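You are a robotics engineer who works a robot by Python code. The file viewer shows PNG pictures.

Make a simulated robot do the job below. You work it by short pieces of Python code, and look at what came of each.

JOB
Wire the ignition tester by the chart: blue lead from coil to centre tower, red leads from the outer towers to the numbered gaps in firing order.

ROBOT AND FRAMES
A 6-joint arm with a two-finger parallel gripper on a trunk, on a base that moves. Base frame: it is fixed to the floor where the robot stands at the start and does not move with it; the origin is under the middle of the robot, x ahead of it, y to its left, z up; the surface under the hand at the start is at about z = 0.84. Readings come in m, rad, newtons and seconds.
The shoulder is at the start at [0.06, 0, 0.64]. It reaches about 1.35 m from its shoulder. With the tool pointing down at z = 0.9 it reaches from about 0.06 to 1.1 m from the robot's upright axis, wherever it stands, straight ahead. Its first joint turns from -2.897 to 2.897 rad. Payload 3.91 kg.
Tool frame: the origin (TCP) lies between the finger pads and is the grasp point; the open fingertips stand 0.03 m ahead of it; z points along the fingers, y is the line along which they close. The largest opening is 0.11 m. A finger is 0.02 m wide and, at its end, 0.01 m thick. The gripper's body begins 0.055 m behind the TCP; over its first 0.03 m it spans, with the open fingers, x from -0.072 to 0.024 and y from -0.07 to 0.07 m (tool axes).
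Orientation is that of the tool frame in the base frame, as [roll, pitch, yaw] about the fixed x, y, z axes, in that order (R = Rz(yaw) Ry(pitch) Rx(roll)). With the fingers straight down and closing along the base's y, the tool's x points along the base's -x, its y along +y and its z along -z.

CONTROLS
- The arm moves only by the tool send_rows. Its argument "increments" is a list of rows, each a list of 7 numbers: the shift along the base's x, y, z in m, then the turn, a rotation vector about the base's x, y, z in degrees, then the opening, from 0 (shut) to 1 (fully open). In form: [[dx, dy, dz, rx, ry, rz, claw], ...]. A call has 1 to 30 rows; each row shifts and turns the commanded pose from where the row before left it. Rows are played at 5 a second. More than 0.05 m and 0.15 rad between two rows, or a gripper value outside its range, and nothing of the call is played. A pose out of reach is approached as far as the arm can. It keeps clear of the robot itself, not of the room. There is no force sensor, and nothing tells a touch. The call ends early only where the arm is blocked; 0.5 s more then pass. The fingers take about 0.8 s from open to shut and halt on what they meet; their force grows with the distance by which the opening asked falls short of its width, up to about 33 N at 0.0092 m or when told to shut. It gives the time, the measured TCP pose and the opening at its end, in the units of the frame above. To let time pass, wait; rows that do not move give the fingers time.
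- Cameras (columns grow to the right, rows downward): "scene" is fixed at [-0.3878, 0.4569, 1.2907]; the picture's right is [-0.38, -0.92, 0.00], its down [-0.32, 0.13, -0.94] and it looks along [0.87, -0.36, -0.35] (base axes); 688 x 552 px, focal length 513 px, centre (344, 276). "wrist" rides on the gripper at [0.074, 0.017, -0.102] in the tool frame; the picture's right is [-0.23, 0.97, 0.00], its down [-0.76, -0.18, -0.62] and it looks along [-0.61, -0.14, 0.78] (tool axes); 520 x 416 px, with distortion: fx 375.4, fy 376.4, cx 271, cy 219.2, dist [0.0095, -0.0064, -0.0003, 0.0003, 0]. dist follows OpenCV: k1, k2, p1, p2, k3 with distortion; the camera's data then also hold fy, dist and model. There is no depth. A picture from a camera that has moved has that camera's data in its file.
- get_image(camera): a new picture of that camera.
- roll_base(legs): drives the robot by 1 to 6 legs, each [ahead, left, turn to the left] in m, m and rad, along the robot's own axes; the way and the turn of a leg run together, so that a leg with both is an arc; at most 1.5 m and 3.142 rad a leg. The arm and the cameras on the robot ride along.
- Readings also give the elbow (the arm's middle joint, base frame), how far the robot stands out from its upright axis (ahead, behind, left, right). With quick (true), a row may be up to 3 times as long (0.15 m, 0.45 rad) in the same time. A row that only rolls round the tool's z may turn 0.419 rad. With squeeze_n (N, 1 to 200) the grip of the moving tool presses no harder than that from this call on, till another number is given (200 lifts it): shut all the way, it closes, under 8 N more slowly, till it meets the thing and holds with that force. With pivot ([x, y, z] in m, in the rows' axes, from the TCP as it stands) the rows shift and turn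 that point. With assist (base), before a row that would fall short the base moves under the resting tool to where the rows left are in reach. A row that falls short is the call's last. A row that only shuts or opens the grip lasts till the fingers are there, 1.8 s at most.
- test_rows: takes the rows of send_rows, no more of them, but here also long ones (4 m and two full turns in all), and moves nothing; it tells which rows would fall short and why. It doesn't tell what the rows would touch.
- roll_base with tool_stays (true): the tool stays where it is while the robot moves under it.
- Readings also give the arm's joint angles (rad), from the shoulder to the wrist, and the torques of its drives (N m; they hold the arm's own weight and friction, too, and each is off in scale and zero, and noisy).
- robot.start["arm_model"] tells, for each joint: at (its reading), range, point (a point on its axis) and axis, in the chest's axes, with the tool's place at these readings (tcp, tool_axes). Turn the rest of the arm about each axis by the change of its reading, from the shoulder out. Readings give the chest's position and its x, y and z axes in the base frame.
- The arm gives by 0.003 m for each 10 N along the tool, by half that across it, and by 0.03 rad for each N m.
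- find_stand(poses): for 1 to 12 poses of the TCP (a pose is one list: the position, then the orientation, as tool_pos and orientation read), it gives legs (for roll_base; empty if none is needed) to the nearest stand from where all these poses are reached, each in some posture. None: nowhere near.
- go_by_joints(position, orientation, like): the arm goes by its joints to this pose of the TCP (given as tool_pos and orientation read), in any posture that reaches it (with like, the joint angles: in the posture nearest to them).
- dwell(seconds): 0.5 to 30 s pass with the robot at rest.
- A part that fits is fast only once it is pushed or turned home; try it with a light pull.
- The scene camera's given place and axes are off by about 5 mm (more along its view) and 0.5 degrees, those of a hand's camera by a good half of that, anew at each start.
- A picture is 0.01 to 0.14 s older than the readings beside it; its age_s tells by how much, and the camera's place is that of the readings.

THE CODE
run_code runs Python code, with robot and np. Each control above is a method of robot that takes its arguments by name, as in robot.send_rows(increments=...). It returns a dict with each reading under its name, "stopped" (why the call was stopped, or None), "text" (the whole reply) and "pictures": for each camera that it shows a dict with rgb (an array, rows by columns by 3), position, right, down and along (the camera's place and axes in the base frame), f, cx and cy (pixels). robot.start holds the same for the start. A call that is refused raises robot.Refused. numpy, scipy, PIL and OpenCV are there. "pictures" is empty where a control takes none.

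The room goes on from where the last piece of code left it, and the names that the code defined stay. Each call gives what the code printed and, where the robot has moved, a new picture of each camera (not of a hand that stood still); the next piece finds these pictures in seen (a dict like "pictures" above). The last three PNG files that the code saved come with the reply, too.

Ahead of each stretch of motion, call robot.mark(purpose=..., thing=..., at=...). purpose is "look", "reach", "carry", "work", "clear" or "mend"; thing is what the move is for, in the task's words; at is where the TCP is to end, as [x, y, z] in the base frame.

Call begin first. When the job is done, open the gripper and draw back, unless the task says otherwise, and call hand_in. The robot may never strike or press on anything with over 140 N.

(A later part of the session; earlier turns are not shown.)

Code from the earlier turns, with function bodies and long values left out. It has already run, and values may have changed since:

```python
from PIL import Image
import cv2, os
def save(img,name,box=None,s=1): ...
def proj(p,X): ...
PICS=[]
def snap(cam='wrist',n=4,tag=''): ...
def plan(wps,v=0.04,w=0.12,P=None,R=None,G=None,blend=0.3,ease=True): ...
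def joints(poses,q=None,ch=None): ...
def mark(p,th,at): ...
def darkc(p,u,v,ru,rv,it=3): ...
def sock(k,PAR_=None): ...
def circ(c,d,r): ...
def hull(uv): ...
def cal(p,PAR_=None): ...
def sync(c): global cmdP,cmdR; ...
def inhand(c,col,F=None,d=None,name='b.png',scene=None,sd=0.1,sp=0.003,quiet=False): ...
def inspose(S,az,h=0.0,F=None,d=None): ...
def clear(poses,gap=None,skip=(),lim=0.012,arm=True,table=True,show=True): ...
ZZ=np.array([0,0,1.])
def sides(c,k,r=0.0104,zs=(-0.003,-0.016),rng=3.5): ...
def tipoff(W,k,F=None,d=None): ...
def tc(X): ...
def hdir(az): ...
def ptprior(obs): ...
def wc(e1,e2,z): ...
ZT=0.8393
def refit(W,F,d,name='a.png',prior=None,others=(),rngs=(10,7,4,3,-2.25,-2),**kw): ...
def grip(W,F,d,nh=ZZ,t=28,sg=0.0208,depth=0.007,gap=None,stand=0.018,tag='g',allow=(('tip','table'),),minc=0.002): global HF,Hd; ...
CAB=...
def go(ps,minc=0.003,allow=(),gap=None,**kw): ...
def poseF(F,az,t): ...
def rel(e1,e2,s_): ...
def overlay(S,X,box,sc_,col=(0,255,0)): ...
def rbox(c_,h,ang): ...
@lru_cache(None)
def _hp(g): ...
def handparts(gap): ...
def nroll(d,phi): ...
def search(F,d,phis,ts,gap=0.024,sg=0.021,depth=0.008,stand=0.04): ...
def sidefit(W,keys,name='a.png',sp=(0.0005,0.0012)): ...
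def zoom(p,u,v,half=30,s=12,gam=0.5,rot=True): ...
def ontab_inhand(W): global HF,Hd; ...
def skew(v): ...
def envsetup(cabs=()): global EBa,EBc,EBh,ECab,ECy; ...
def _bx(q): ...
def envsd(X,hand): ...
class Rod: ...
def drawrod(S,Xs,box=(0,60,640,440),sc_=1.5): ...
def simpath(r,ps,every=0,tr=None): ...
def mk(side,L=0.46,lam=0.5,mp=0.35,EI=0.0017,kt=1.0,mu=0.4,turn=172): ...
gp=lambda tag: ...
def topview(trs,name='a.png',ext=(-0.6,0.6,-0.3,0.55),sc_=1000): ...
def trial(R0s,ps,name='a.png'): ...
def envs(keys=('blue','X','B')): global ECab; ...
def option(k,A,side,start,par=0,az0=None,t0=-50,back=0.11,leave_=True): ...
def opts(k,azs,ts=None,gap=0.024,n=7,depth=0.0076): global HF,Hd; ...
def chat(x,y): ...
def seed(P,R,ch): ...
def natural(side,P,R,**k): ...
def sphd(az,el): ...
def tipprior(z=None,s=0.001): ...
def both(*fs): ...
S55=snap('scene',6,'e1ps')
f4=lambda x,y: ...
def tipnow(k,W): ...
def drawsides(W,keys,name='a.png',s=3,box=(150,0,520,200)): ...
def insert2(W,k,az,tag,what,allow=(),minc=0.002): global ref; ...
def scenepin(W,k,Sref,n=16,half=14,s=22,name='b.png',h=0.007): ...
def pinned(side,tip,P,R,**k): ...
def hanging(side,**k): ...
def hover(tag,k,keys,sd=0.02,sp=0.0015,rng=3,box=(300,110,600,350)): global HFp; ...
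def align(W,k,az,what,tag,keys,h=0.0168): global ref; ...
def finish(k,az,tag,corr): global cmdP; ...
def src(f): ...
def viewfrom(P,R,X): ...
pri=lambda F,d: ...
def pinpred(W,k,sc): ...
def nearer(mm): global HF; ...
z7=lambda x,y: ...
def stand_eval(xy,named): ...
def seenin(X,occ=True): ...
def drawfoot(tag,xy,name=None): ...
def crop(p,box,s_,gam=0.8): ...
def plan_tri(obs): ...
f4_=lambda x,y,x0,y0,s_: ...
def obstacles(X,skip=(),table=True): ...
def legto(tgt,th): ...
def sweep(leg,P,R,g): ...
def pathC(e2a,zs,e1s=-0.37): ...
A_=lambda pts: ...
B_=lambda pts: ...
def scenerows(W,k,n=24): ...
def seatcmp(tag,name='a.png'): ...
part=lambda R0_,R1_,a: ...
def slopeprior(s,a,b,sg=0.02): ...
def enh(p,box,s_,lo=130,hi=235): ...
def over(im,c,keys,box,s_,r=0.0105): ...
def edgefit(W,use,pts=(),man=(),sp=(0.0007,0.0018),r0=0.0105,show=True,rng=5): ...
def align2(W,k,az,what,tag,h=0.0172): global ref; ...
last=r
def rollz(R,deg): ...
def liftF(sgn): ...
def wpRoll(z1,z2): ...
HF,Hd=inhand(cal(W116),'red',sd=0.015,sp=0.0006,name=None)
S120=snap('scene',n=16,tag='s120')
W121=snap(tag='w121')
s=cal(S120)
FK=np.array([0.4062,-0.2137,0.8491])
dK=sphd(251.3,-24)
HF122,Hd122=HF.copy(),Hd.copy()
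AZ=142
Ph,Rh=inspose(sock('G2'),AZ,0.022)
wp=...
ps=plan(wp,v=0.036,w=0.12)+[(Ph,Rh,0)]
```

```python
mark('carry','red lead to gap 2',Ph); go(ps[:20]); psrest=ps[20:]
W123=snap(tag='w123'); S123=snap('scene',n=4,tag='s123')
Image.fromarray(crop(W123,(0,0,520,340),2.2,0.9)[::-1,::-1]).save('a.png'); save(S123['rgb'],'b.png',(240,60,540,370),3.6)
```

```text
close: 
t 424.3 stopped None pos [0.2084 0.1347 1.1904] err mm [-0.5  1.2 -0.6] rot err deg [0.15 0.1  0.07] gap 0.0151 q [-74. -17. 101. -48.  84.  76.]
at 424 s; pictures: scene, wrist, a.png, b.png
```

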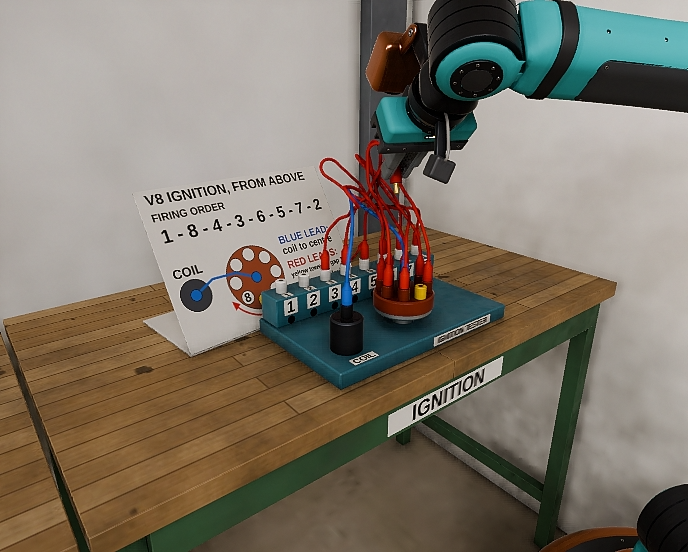

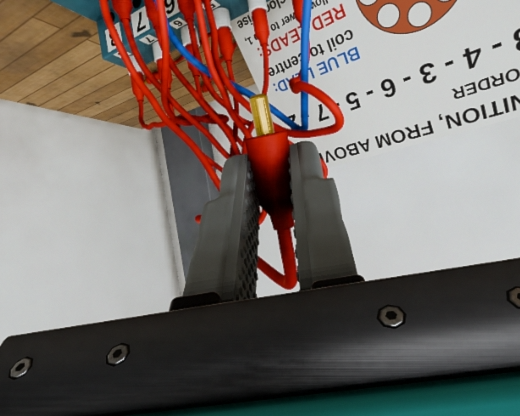

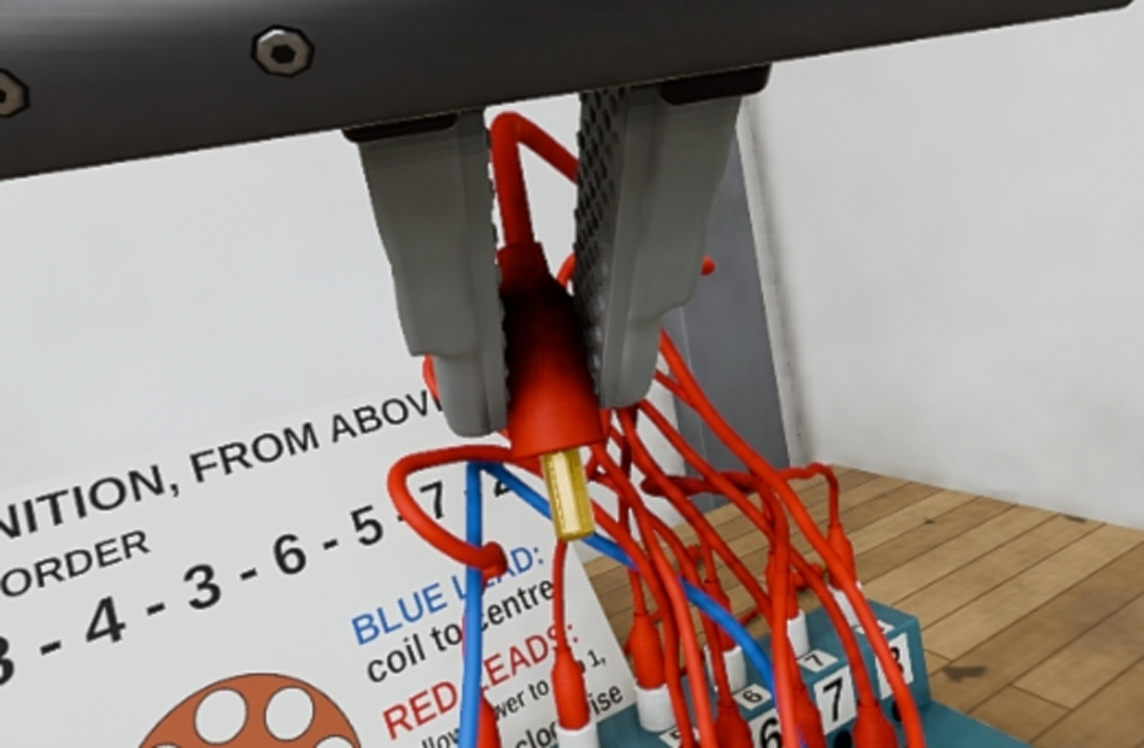

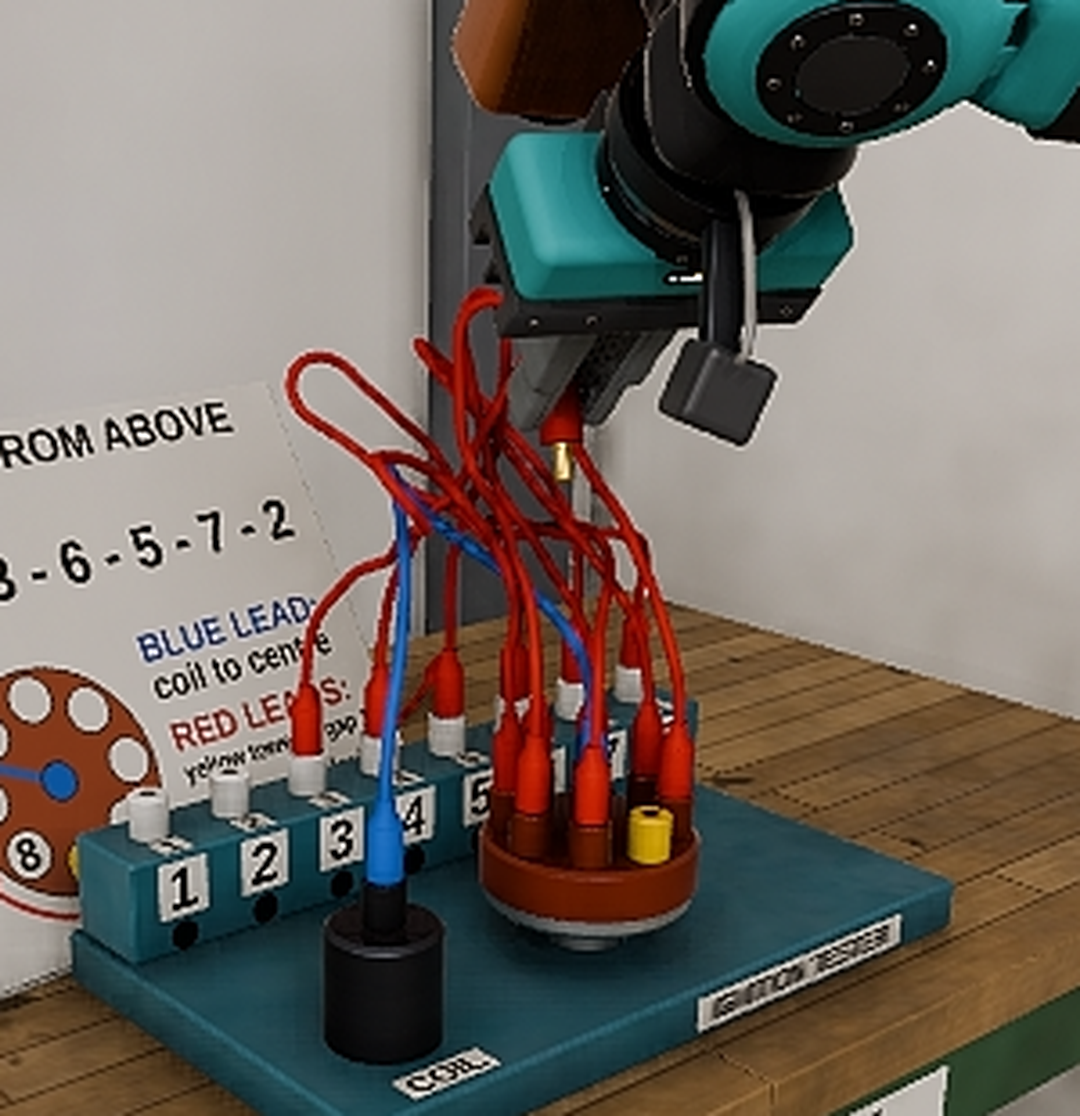

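```python
go(psrest[:7]); psrest=psrest[7:]
W124=snap(tag='w124'); S124=snap('scene',n=4,tag='s124')
Image.fromarray(crop(W124,(0,0,520,340),2.4,0.9)[::-1,::-1]).save('a.png'); save(S124['rgb'],'b.png',(200,60,500,370),3.6)
```

```text
close: 
t 426.3 stopped None pos [0.349  0.2483 1.0697] err mm [-0.5 -1.3 -0.8] rot err deg [ 0.08 -0.1   0.08] gap 0.0151 q [-67.   6.  95. -62.  92. 104.]
at 426 s; pictures: scene, wrist, a.png, b.png
```

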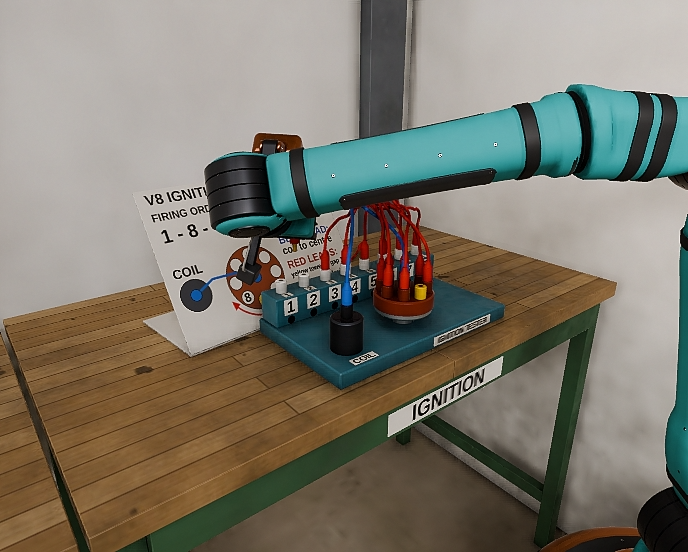

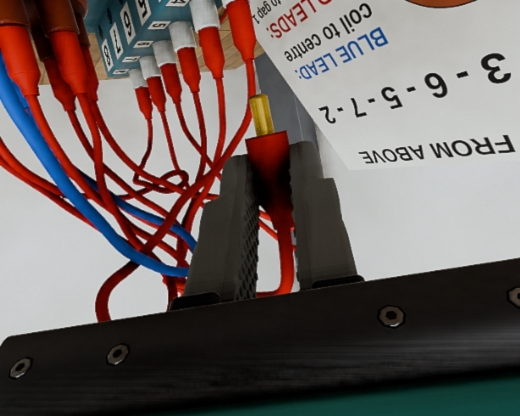

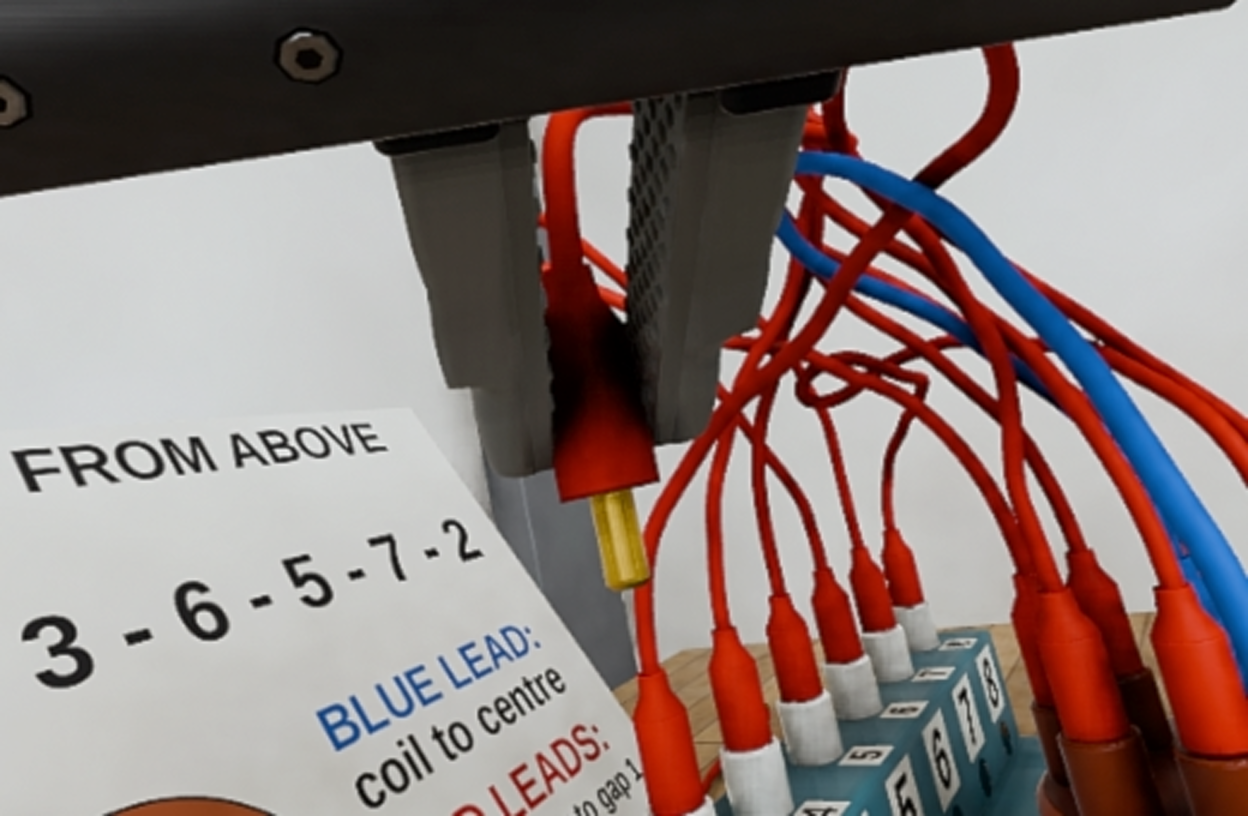

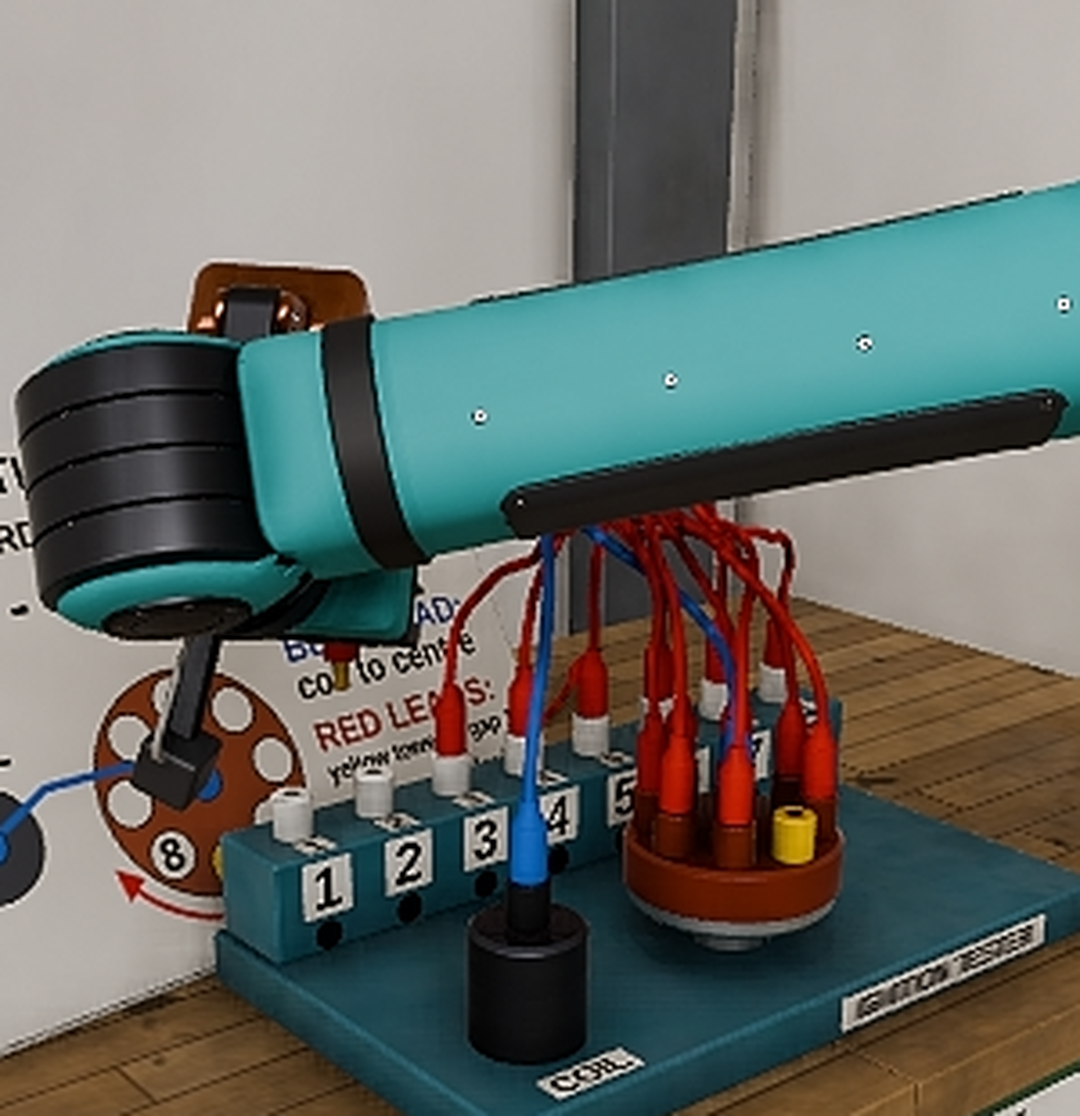

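```python
HF,Hd=inhand(cal(W124),'red',F=HF122,d=Hd122,sd=0.03,sp=0.002,name=None); sync(cal(W124))
Ph,Rh=inspose(sock('G2'),AZ,0.022); ref0=last
ps=plan([(Ph+hdir(AZ)*0.03+[0,0,0.022],Rh,0),(Ph+[0,0,0.007],Rh,0)],v=0.025,w=0.1)+[(Ph,Rh,0)]
go(ps)
W125=snap(tag='w125',n=8); S125=snap('scene',n=8,tag='s125')
drawsides(W125,['G2','G1','G3','G4','G5','G6','G7','G8','T3','T4'],name='a.png',s=2.5,box=(0,0,520,320)); save(S125['rgb'],'b.png',(200,60,500,370),3.6)
c=cal(W125); print({k:[None if x is None else (round(float(x[1]),2),int(x[2]),round(float(x[3]),2)) for x in sides(c,k,r=0.0105,rng=5)] for k in['G1','G2','G3','G4','G5','G6','G7','G8','T4']})
```

```text
plug F [0.3682 0.2361 1.0435] d [-0.0272  0.0327 -0.9991] az 129.7 el -87.6 n 129 rms 0.30 {}
in hand F [0.0142 0.0001 0.0319] d [0.9118 0.0101 0.4106] angle 24.2 tip [0.0278 0.0003 0.038 ]
sync [-0.1 -1.6 -0.1] [ 0.08 -0.18  0.03]
close: 
t 428.4 stopped None pos [0.4445 0.209  0.9979] err mm [-1.1  2.1  1.7] rot err deg [ 0.1   0.18 -0.15] gap 0.0151 q [-58.  10.  99. -65.  87. 109.]
{'G1': [None, (-3.36, 7, 0.25)], 'G2': [(0.57, 6, 0.43), (-1.49, 7, 0.55)], 'G3': [(0.15, 7, 0.36), (-0.95, 16, 0.79)], 'G4': [(-2.59, 4, 0.09), (-0.49, 16, 0.77)], 'G5': [(-0.07, 5, 0.09), (-0.28, 16, 0.83)], 'G6': [(0.88, 6, 0.11), (-0.03, 16, 0.56)], 'G7': [(0.83, 11, 0.67), (0.05, 16, 0.39)], 'G8': [(-2.37, 11, 0.51), (-1.0, 13, 0.18)], 'T4': [(-0.38, 16, 1.28), None]}
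at 428 s; pictures: scene, wrist, a.png, b.png
```

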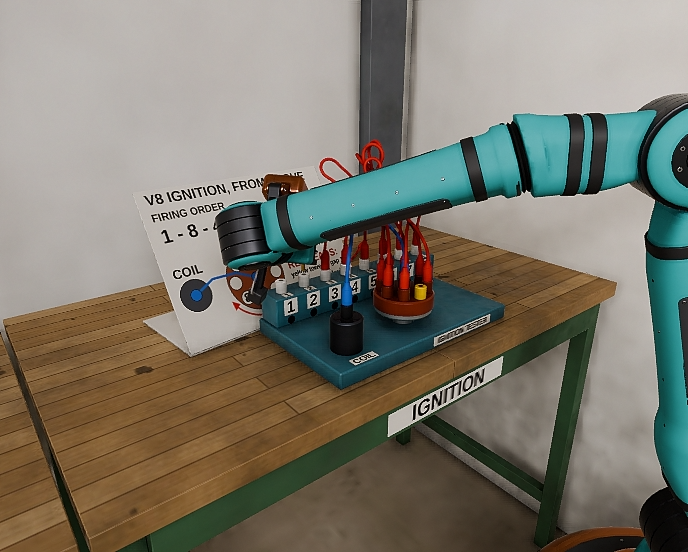

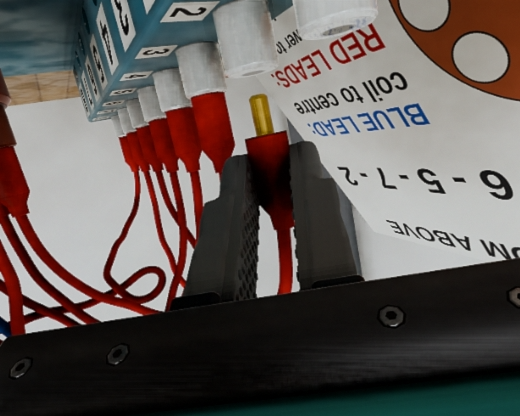

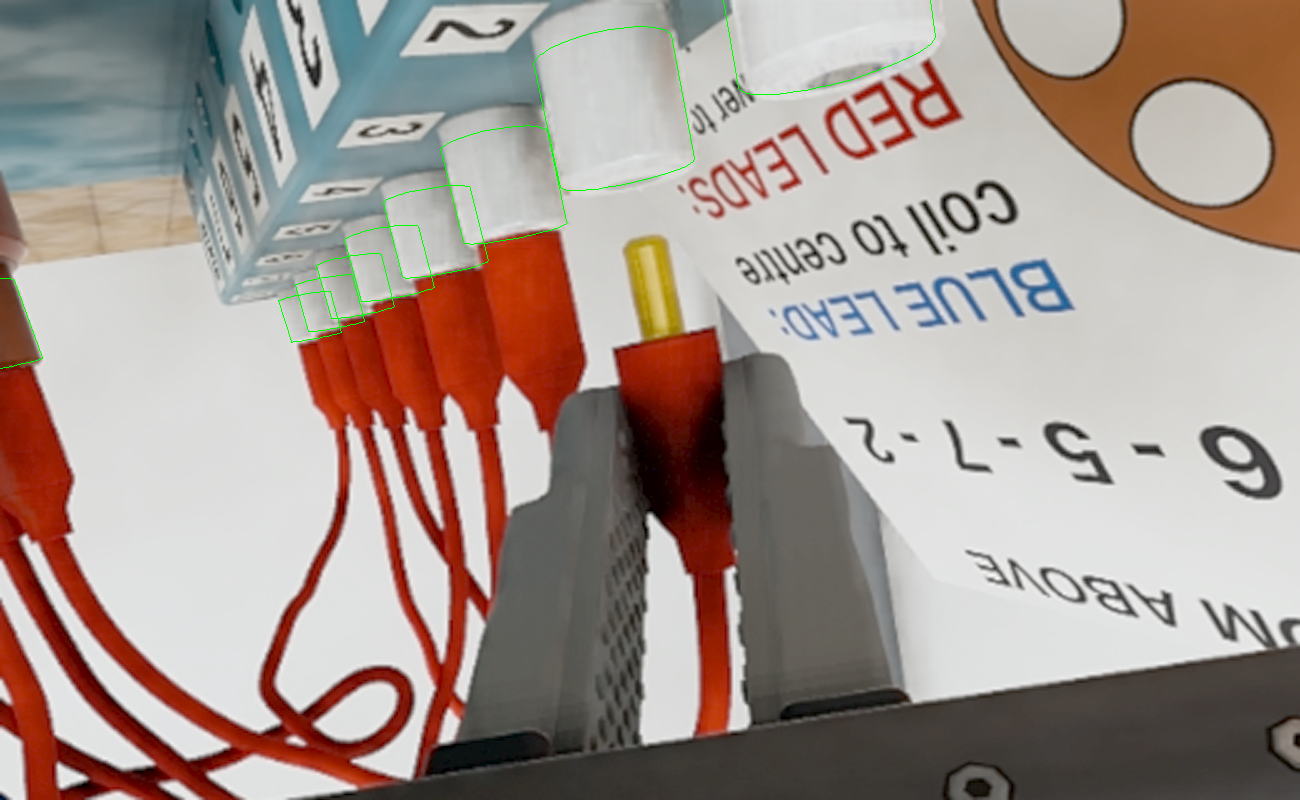

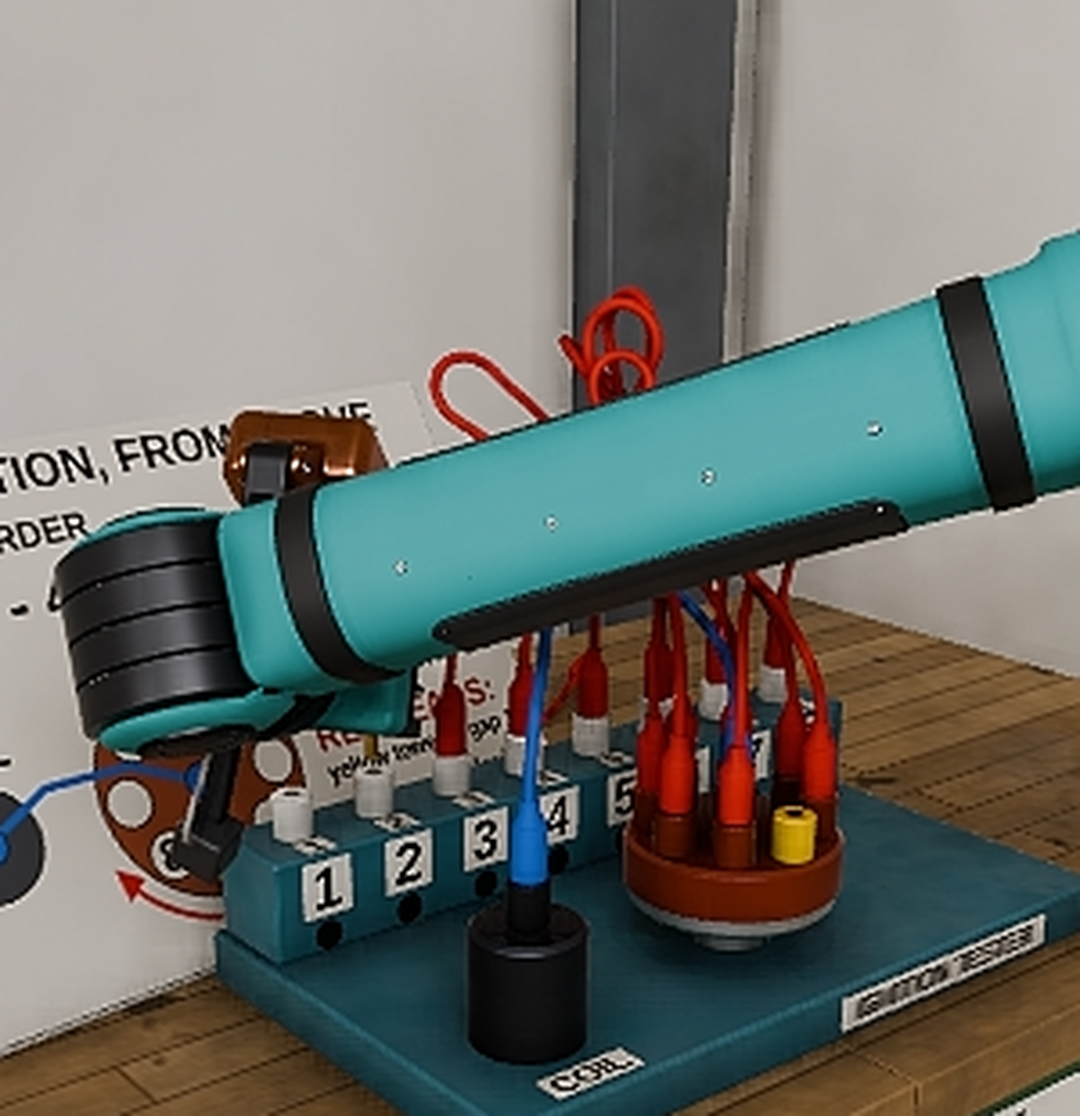

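```python
box=(190,0,400,110)
Image.fromarray(np.vstack([enh(W125,box,6,120,230),over(enh(W125,box,6,120,230),cal(W125),['G1','G2','G3'],box,6)])).save('a.png')
HF,Hd=inhand(cal(W125),'red',sd=0.03,sp=0.002,name='b.png')
print(proj(cal(W125),[sock('G1'),sock('G2')]))
```

```text
plug F [0.4627 0.1945 0.9719] d [ 0.0001 -0.0046 -1.    ] az -89.3 el -89.7 n 133 rms 0.14 {}
in hand F [0.0145 0.0001 0.0314] d [0.9094 0.0069 0.4159] angle 24.6 tip [0.028  0.0002 0.0376]
[[333.9078  28.9291]
 [250.7366  71.5335]]
at 428 s; pictures: a.png, b.png
```

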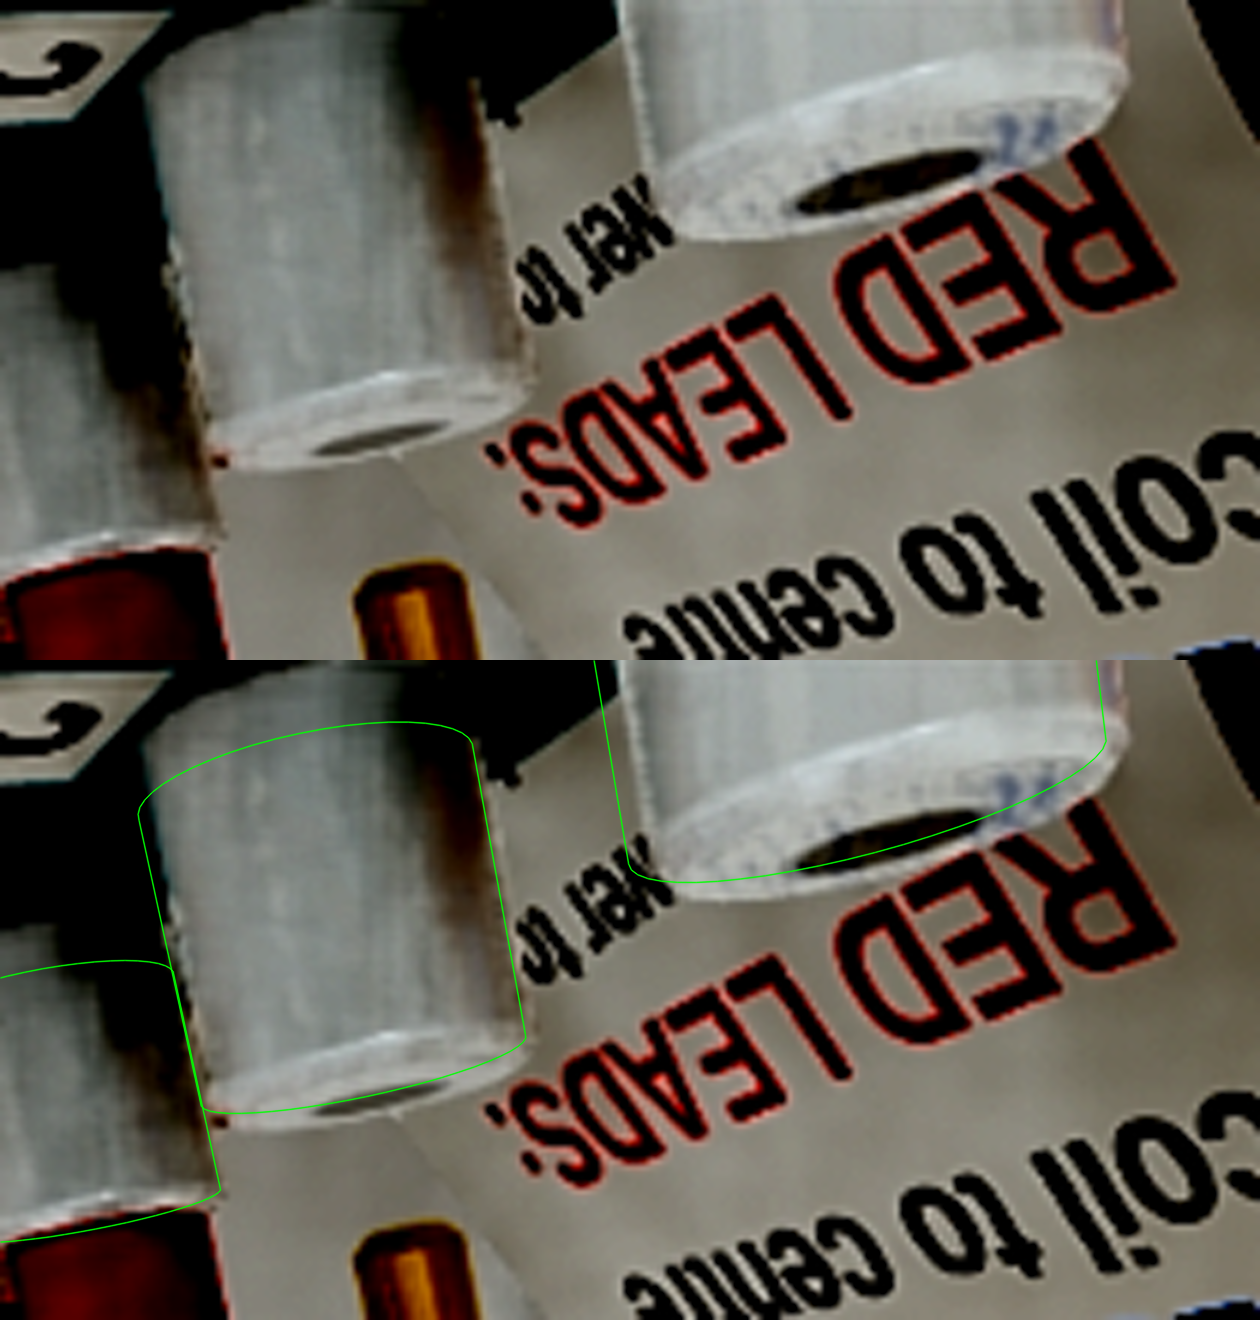

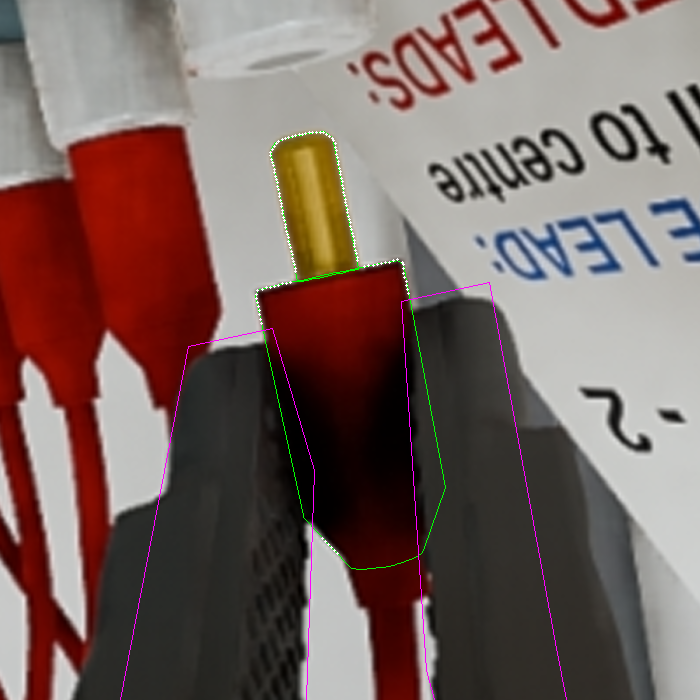

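```python
use2=[('G2',0),('G2',1),('G1',1),('G3',1),('G4',1),('G5',1),('G6',1),('G7',1),('T4',0)]
edgefit(W125,use2,pts=[('G1',338.1,29.9,0.25),('G2',253.25,72.6,0.25)],man=[('G1',190+1128/6-0.42,62/6-0.42),('G2',190+533/6-0.42,372/6-0.42)])
HF125,Hd125=HF.copy(),Hd.copy(); tipoff(W125,'G2'); nearer(0.4); tipoff(W125,'G2')
S125b=scenerows(W125,'G2',n=12); print('hole',darkc(cal(S55),*proj(cal(S55),sock('G2'))[0],3,1.5))
```

```text
G1/m -0.02 g0.1; G2/m -0.22 g0.1; G2/0 -0.39 g0.3; G2/1 -0.03 g0.5; G1/1 0.04 g0.3; G3/1 0.02 g0.9; G4/1 0.04 g0.8; G5/1 0.02 g0.8; G6/1 0.03 g0.5; G7/1 -0.04 g0.4; T4/0 0.01 g1.3; G1 [-0.3  0.1] G2 [-0.4  0. ] 
 [-1.11 -0.56  0.8   0.93  1.52  0.94 10.46] +- [0.12 0.21 0.21]
G2 tip - hole mm [-0.9  0.8  8.2] face z 23.1 axis [ 0.    -0.004 -1.   ]
G2 tip - hole mm [-1.2  1.1  8.3] face z 23.2 axis [ 0.    -0.004 -1.   ]
[[302.78, 264.56], [302.87, 267.1], [302.95, 269.11], [303.45, 273.92], [303.6, 278.9]]
     [297 298 299 300 301 302 303 304 305 306 307 308 309]
264 [198 165 113  95  89  57  38  19 120  66  36  49  47] [20 25 34 38 30 16  6  2  3]
265 [ 33  22  34 108  93  87  68  21 160 152 158 160 163] [26 34 49 58 50 26 17 12 12]
266 [ 92 141 158 159  84  75  62  19 161 141 137 144 152] [22 30 50 64 57 24 19 15 14]
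267 [149 142 137 149  85  72  60  17 138 145 143 158  13] [17 27 48 64 57 22 20 15 14]
268 [138 137 137 149  84  69  62  24 156 154 105 159  10] [16 26 45 60 56 30 20 14 13]
269 [149 151 136 158  93  69  56  23  16 102  11 170 153] [14 22 38 53 52 28 18 12 12]
270 [ 15 147  31 180  37  58  74  78  49  12  47 165 162] [12 17 27 39 39 27 14 10 11]
271 [ 48 102   1 100  18 152  15  72   1  97   6 155 146] [ 2 12 16 22 18 17  2 10  8]
272 [ 98   4  53  81  15 191  58 160  42 154 105 147 137] [10 12 12 14 14 12 10 12 12]
273 [ 56  19 165 138 196 142 112 115 154 180 164 140 134] [11 12 12 12 12 12 12 13 13]
274 [ 98 103 183 173 104  15  24  24  35 140 150 152 110] [11 12 12 12 11 11 12 12 12]
275 [ 50 132 167 171 170 170 151 152 171 157 144 104 105] [12 12 12 10 10 10 12 12 10]
276 [148  97 131 142 159 158 166 163 155 154 144 113 102] [14 12 10 10  9  9 10  9 10]
277 [131  92 105 130 145 146 152 153 148 137 142 100 117] [14 12 10 10  8  9  9  8 10]
hole (np.float64(303.28123290658885), np.float64(273.9485700183106))
at 428 s; pictures: b.png
```

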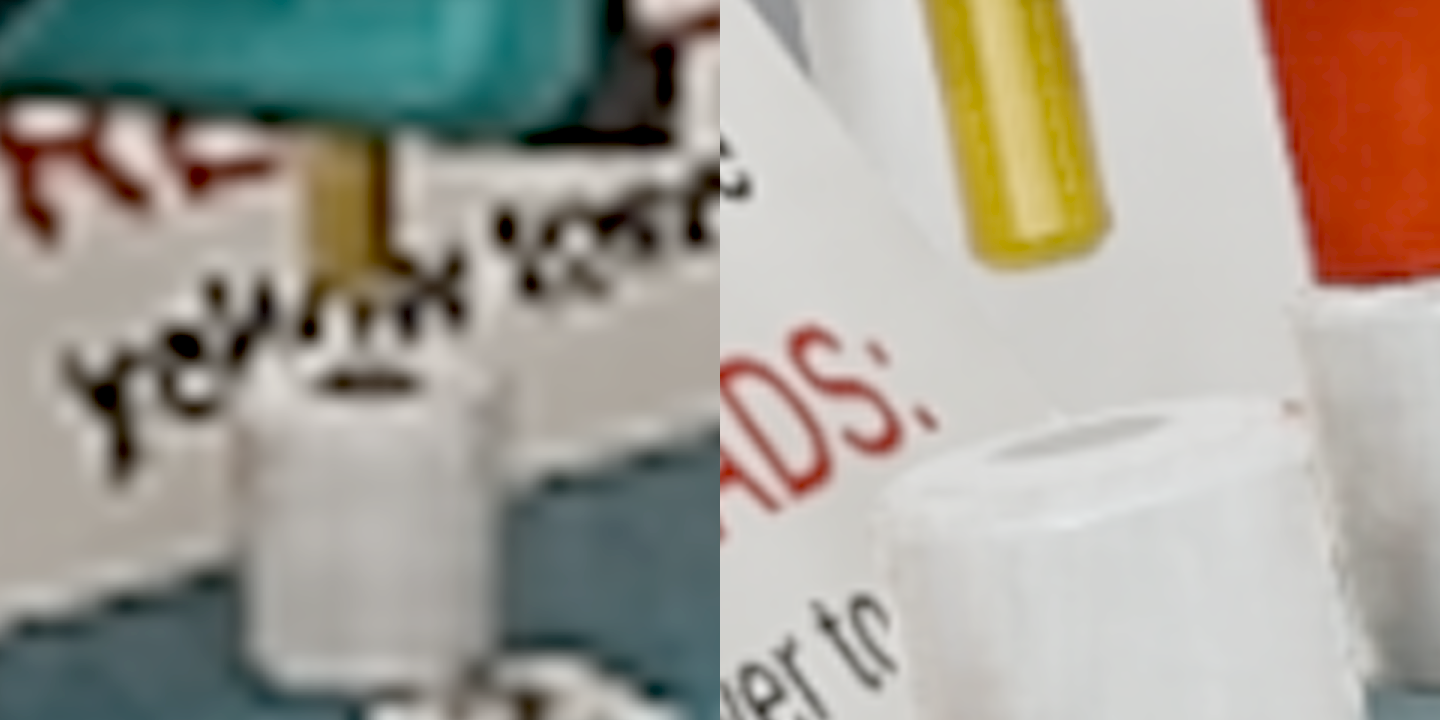

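```python
nearer(0.15)
W126=align2(W125,'G2',AZ,'red lead into gap 2','w126',h=0.0178)
use2=[('G2',1),('G1',1),('G3',1),('G4',1),('G5',1),('G6',1),('G7',1),('T4',0)]
edgefit(W126,use2); tipoff(W126,'G2')
box=(190,10,400,120)
Image.fromarray(np.vstack([enh(W126,box,6,120,230),over(enh(W126,box,6,120,230),cal(W126),['G1','G2','G3'],box,6)])).save('a.png')
def holec(W,k,ru=22,rv=7):
    """centroid of the dark ellipse on a white socket top"""
    c=cal(W); u,v=proj(c,sock(k))[0]; X=proj(c,circ(sock(k),ZZ,0.0058)); g=W['rgb'].astype(np.float32).mean(2)
    for it in range(3):
        m=np.zeros((416*4,520*4),np.uint8); cv2.fillConvexPoly(m,np.round((hull(X+[u,v]-X.mean(0))+0.5)*4-0.5).astype(np.int32),1); m=cv2.dilate(m,np.ones((5,1),np.uint8))>0
        G=cv2.resize(g,None,fx=4,fy=4,interpolation=cv2.INTER_LINEAR); hi=np.percentile(G[m],70); lo=np.percentile(G[m],8); w=np.clip((hi-G[m])/(hi-lo)-0.3,0,0.5)
        yy,xx=np.nonzero(m); u,v=(w@xx/w.sum()+0.5)/4-0.5,(w@yy/w.sum()+0.5)/4-0.5
    return u,v
print(holec(W125,'G1'),holec(W125,'G2'),holec(W126,'G1'),holec(W126,'G2'),proj(cal(W126),[sock('G1'),sock('G2')]).round(1).tolist())
```

```text
sync [-0.4  0.4  1.3] [ 0.13  0.15 -0.06]
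close: 
t 429.2 stopped None pos [0.4468 0.2084 0.9912] err mm [ 0.3  2.4 -1. ] rot err deg [-0.25  0.03 -0.04] gap 0.0151 q [-58.  10.  99. -65.  87. 109.]
G2/1 0.26 g0.5; G1/1 -0.05 g0.8; G3/1 -0.06 g0.9; G4/1 -0.02 g0.8; G5/1 0.00 g0.8; G6/1 0.05 g0.5; G7/1 -0.04 g0.5; T4/0 -0.00 g1.3; 
 [-1.02  0.01  0.69 -0.27 -0.92 -0.44 10.49] +- [0.19 0.68 0.37]
G2 tip - hole mm [0.7 0.1 2.2] face z 17.1 axis [ 0.001 -0.004 -1.   ]
(np.float64(337.9434147829418), np.float64(29.79259703406106)) (np.float64(252.37269009433362), np.float64(72.86099300923576)) (np.float64(340.0515631446995), np.float64(52.74226393689201)) (np.float64(255.43519280874364), np.float64(88.58786216771354)) [[340.3, 53.3], [254.2, 89.0]]
at 429 s; pictures: scene, wrist, a.png
```

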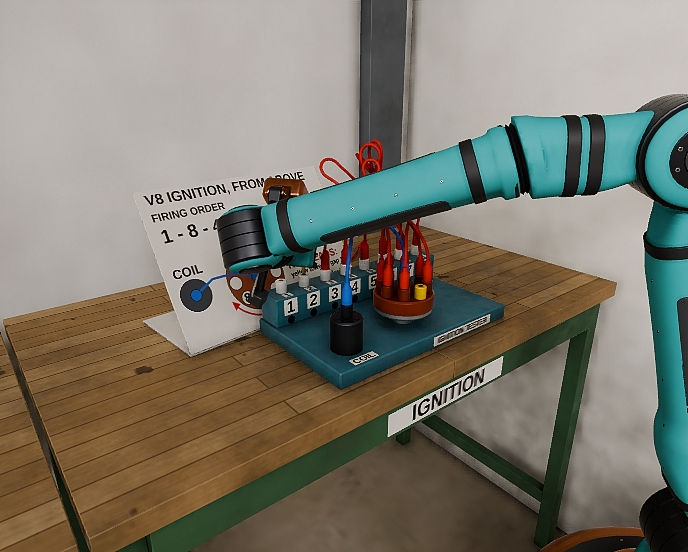

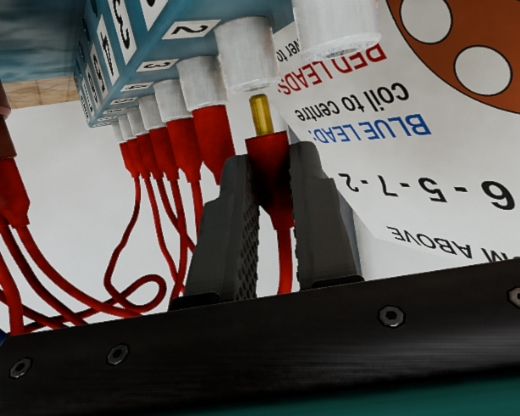

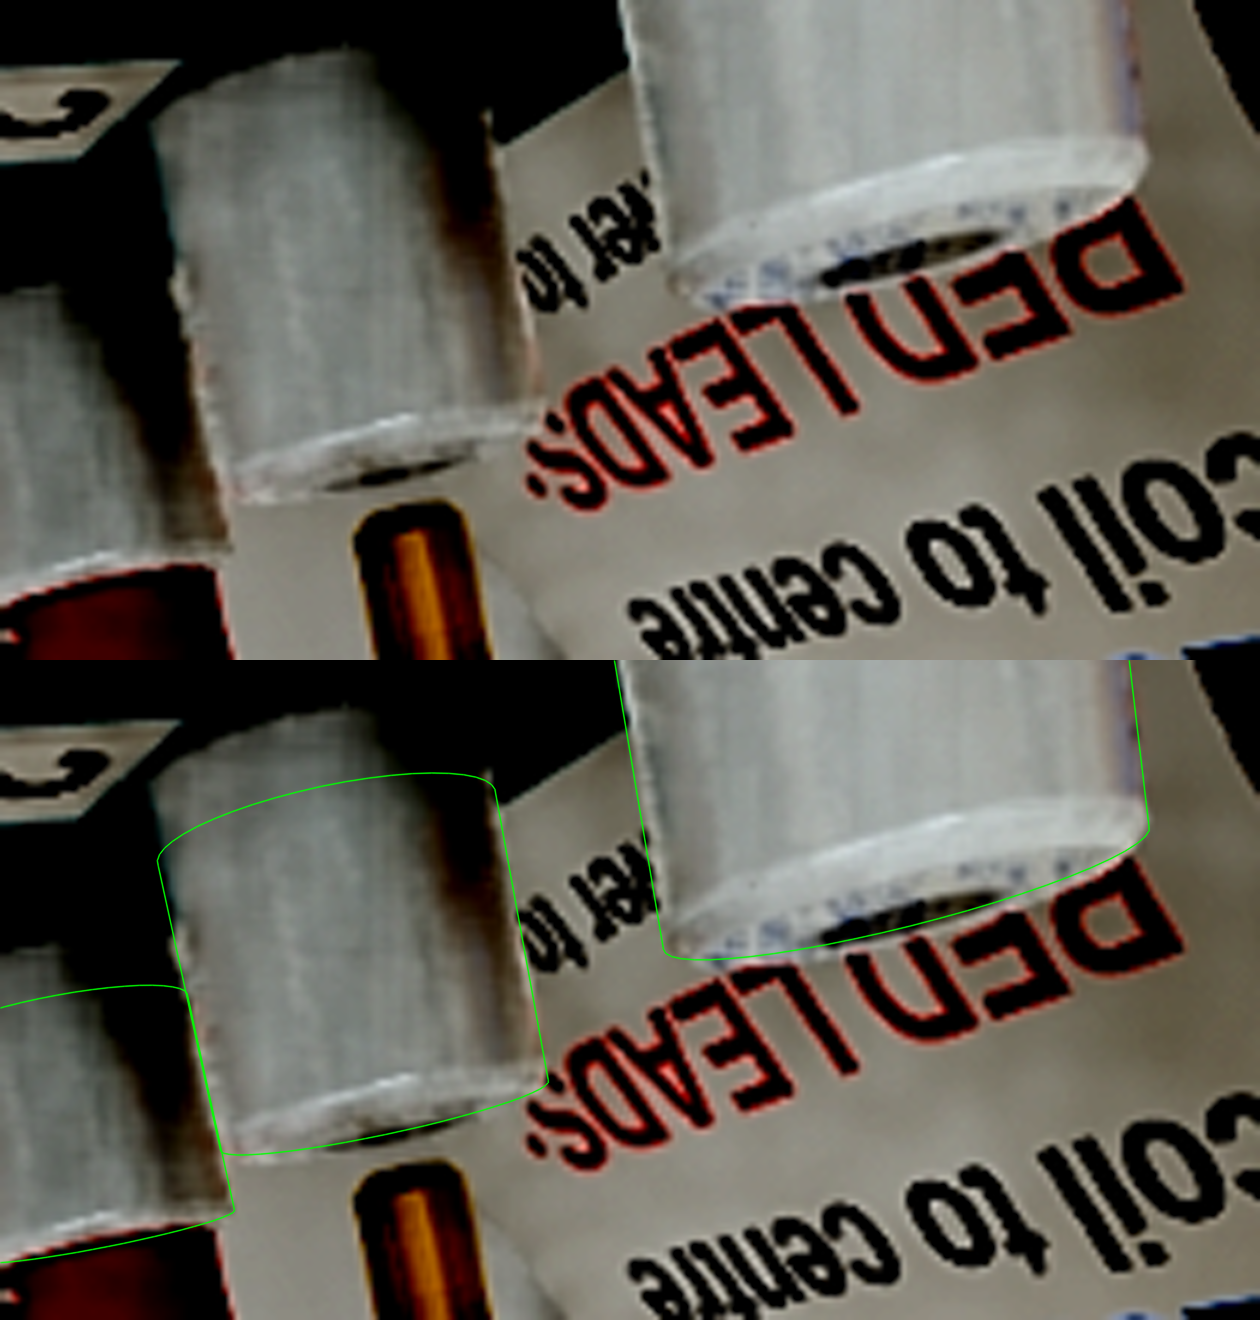

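```python
use2=[('G1',1),('G3',1),('G4',1),('G5',1),('G6',1),('G7',1),('T4',0)]
edgefit(W126,use2,pts=[('G1',341.8,52.75,0.35),('G2',256.25,88.25,0.4)],man=[('G1',190+1146/6-0.42,10+150/6-0.42)]); tipoff(W126,'G2')
S126=scenerows(W126,'G2',n=12)
```

```text
G1/m -0.16 g0.1; G1/1 0.03 g0.8; G3/1 0.01 g1.0; G4/1 0.03 g0.8; G5/1 0.02 g0.8; G6/1 0.03 g0.5; G7/1 -0.09 g0.5; T4/0 -0.03 g1.3; G1 [-1. -0.] G2 [-1.8  0.3] 
 [-1.24  0.14  0.66 -0.57 -0.2   0.08 10.49] +- [0.13 0.22 0.26]
G2 tip - hole mm [0.6 0.1 2.4] face z 17.3 axis [ 0.001 -0.004 -1.   ]
[[303.08, 267.18], [303.17, 269.69], [303.24, 271.7], [303.45, 273.92], [303.6, 278.9]]
     [297 298 299 300 301 302 303 304 305 306 307 308 309]
266 [35 35 42 16 18 21 25 27 26 25 21 28 37] [  0   0   1   3   3  -2  -8 -12 -12]
267 [150 151 150 161 130  75  62  32 100 113  80  46   4] [12 14 21 32 34 24 12  6  3]
268 [128 130 132 138 112  63  76  42 138 160 126 178  37] [16 18 32 50 54 41 24 14 11]
269 [140 143 128 145 122  63  66  43  27  96  11 166 148] [15 18 32 52 61 47 26 14 12]
270 [ 13 139  28 168  47  67  67  47  45  10  44 159 157] [12 18 32 54 62 48 28 13 11]
271 [ 43  97   1  94  15  70  69  45  35 103   6 149 142] [ 1 15 20 52 60 48 26 14  8]
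272 [ 93   5  55  87  14  74  76  44  52 156 104 144 133] [10 14 18 42 48 38 24 14 13]
273 [ 54  21 134  89 142  75  27  33  99 137 126 132 131] [11 12 17 24 27 22 16 13 13]
274 [ 92  89 124 123  61   2   6   6  16  98 106 106 126] [12 11 12  2  8  8 12 12 12]
275 [ 44 140 144 137 119 111  98 104 123 111 111 120 126] [12 12 11 10 10 10 10 10 10]
276 [139  94 133 159 152 148 158 155 129 149 143 128 119] [14 12 11 11 10 10 10 10 10]
277 [118  94 100 125 143 145 156 161 157 147 152 110 106] [14 10 10 10 10 10  8  8  8]
at 429 s; pictures: b.png
```

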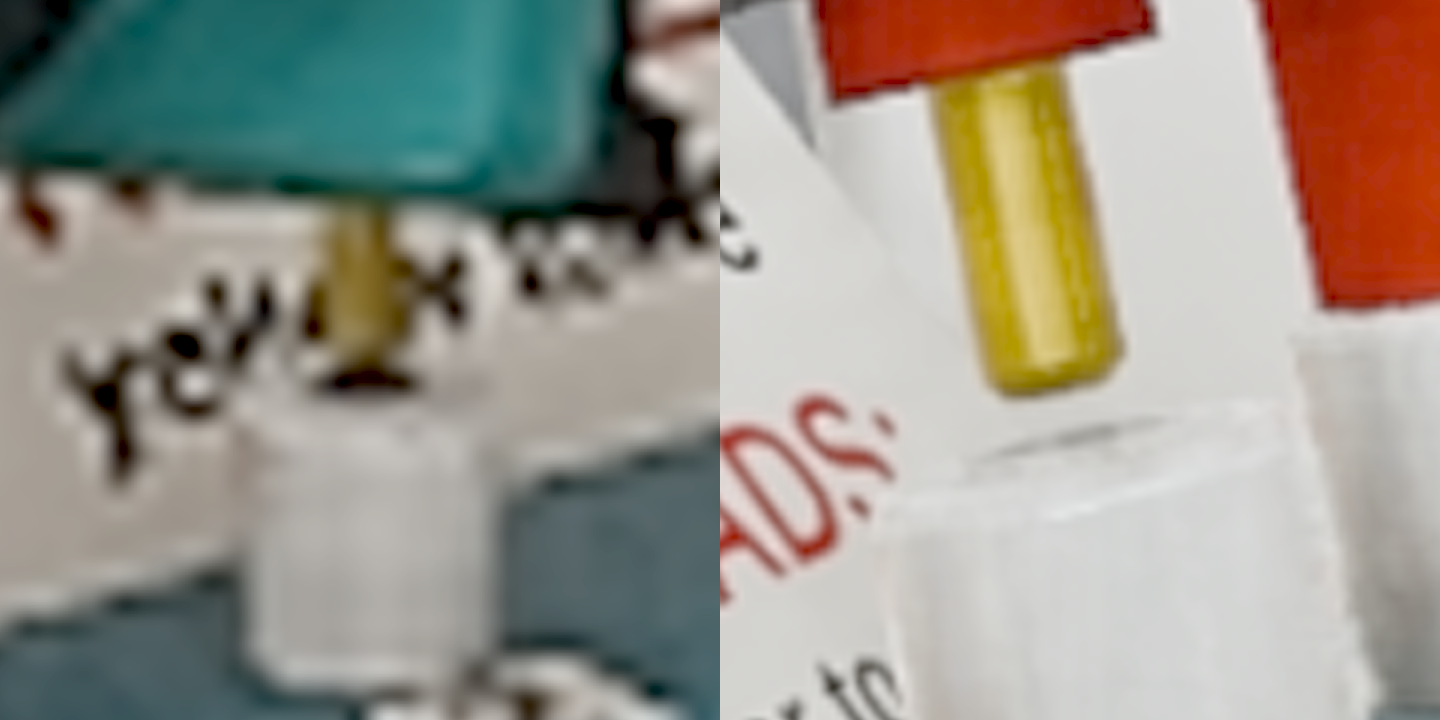

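```python
W127=finish('G2',AZ,'w127',[-0.35,-0.05])
if any(p['tag']=='w127p' for p in PICS): seatcmp('w127')
```

```text
t 430.8 stopped None pos [0.4454 0.2065 0.9825] err mm [-0.7  0.6 -0.2] rot err deg [-0.11 -0.15 -0.14] gap 0.0151 q [-58.  10. 100. -66.  86. 110.]
force [1.7 2.1 3.4] face mm 8.2
t 432.3 stopped None pos [0.4456 0.2072 0.9737] err mm [-0.9  1.2  7.8] rot err deg [-0.54 -0.83 -0.04] gap 0.0151 q [-58.  11. 101. -66.  86. 111.]
force [ 2.1 -1.2 27.7]
G2 tip - hole mm [  0.6   0.6 -14.7] face z 0.2 axis [ 0.015 -0.01  -1.   ]
t 433.2 stopped None pos [0.446  0.2071 0.974 ] err mm [-0.5  1.1 -2.6] rot err deg [-0.35 -0.11  0.02] gap 0.0151 q [-58.  11. 100. -65.  86. 111.]
force [-0.7  0.5 -1.4]
G2 tip - hole mm [ -0.    0.9 -14.5] face z 0.4 axis [ 0.002 -0.006 -1.   ]
tower [0.1284 1.3434]
fingers [-0.126   0.1463]
[[143 148 172 161 111  94  90  71  77  89  88  86  85  86  87  87  87  87  86  84]
 [144 149 173 161 106  82  64  25   9   9   7   7   6   6   4   5   5   5   5   5]
 [141 147 170 158 102  77  59  20   4   4   1   1   0   1   0   0   0   1   1   1]]
[[150 167 174 155 122 119 102  84  98 111 109 106 103 100  97  94  92  91  89  84]
 [151 169 176 154 117 104  68  22  11  12   8   8   8   7   6   5   5   6   5   4]
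 [149 167 174 150 112  98  63  17   5   4   1   0   0   0   0   0   0   1   1   0]]
at 433 s; pictures: scene, wrist, b.png, a.png
```

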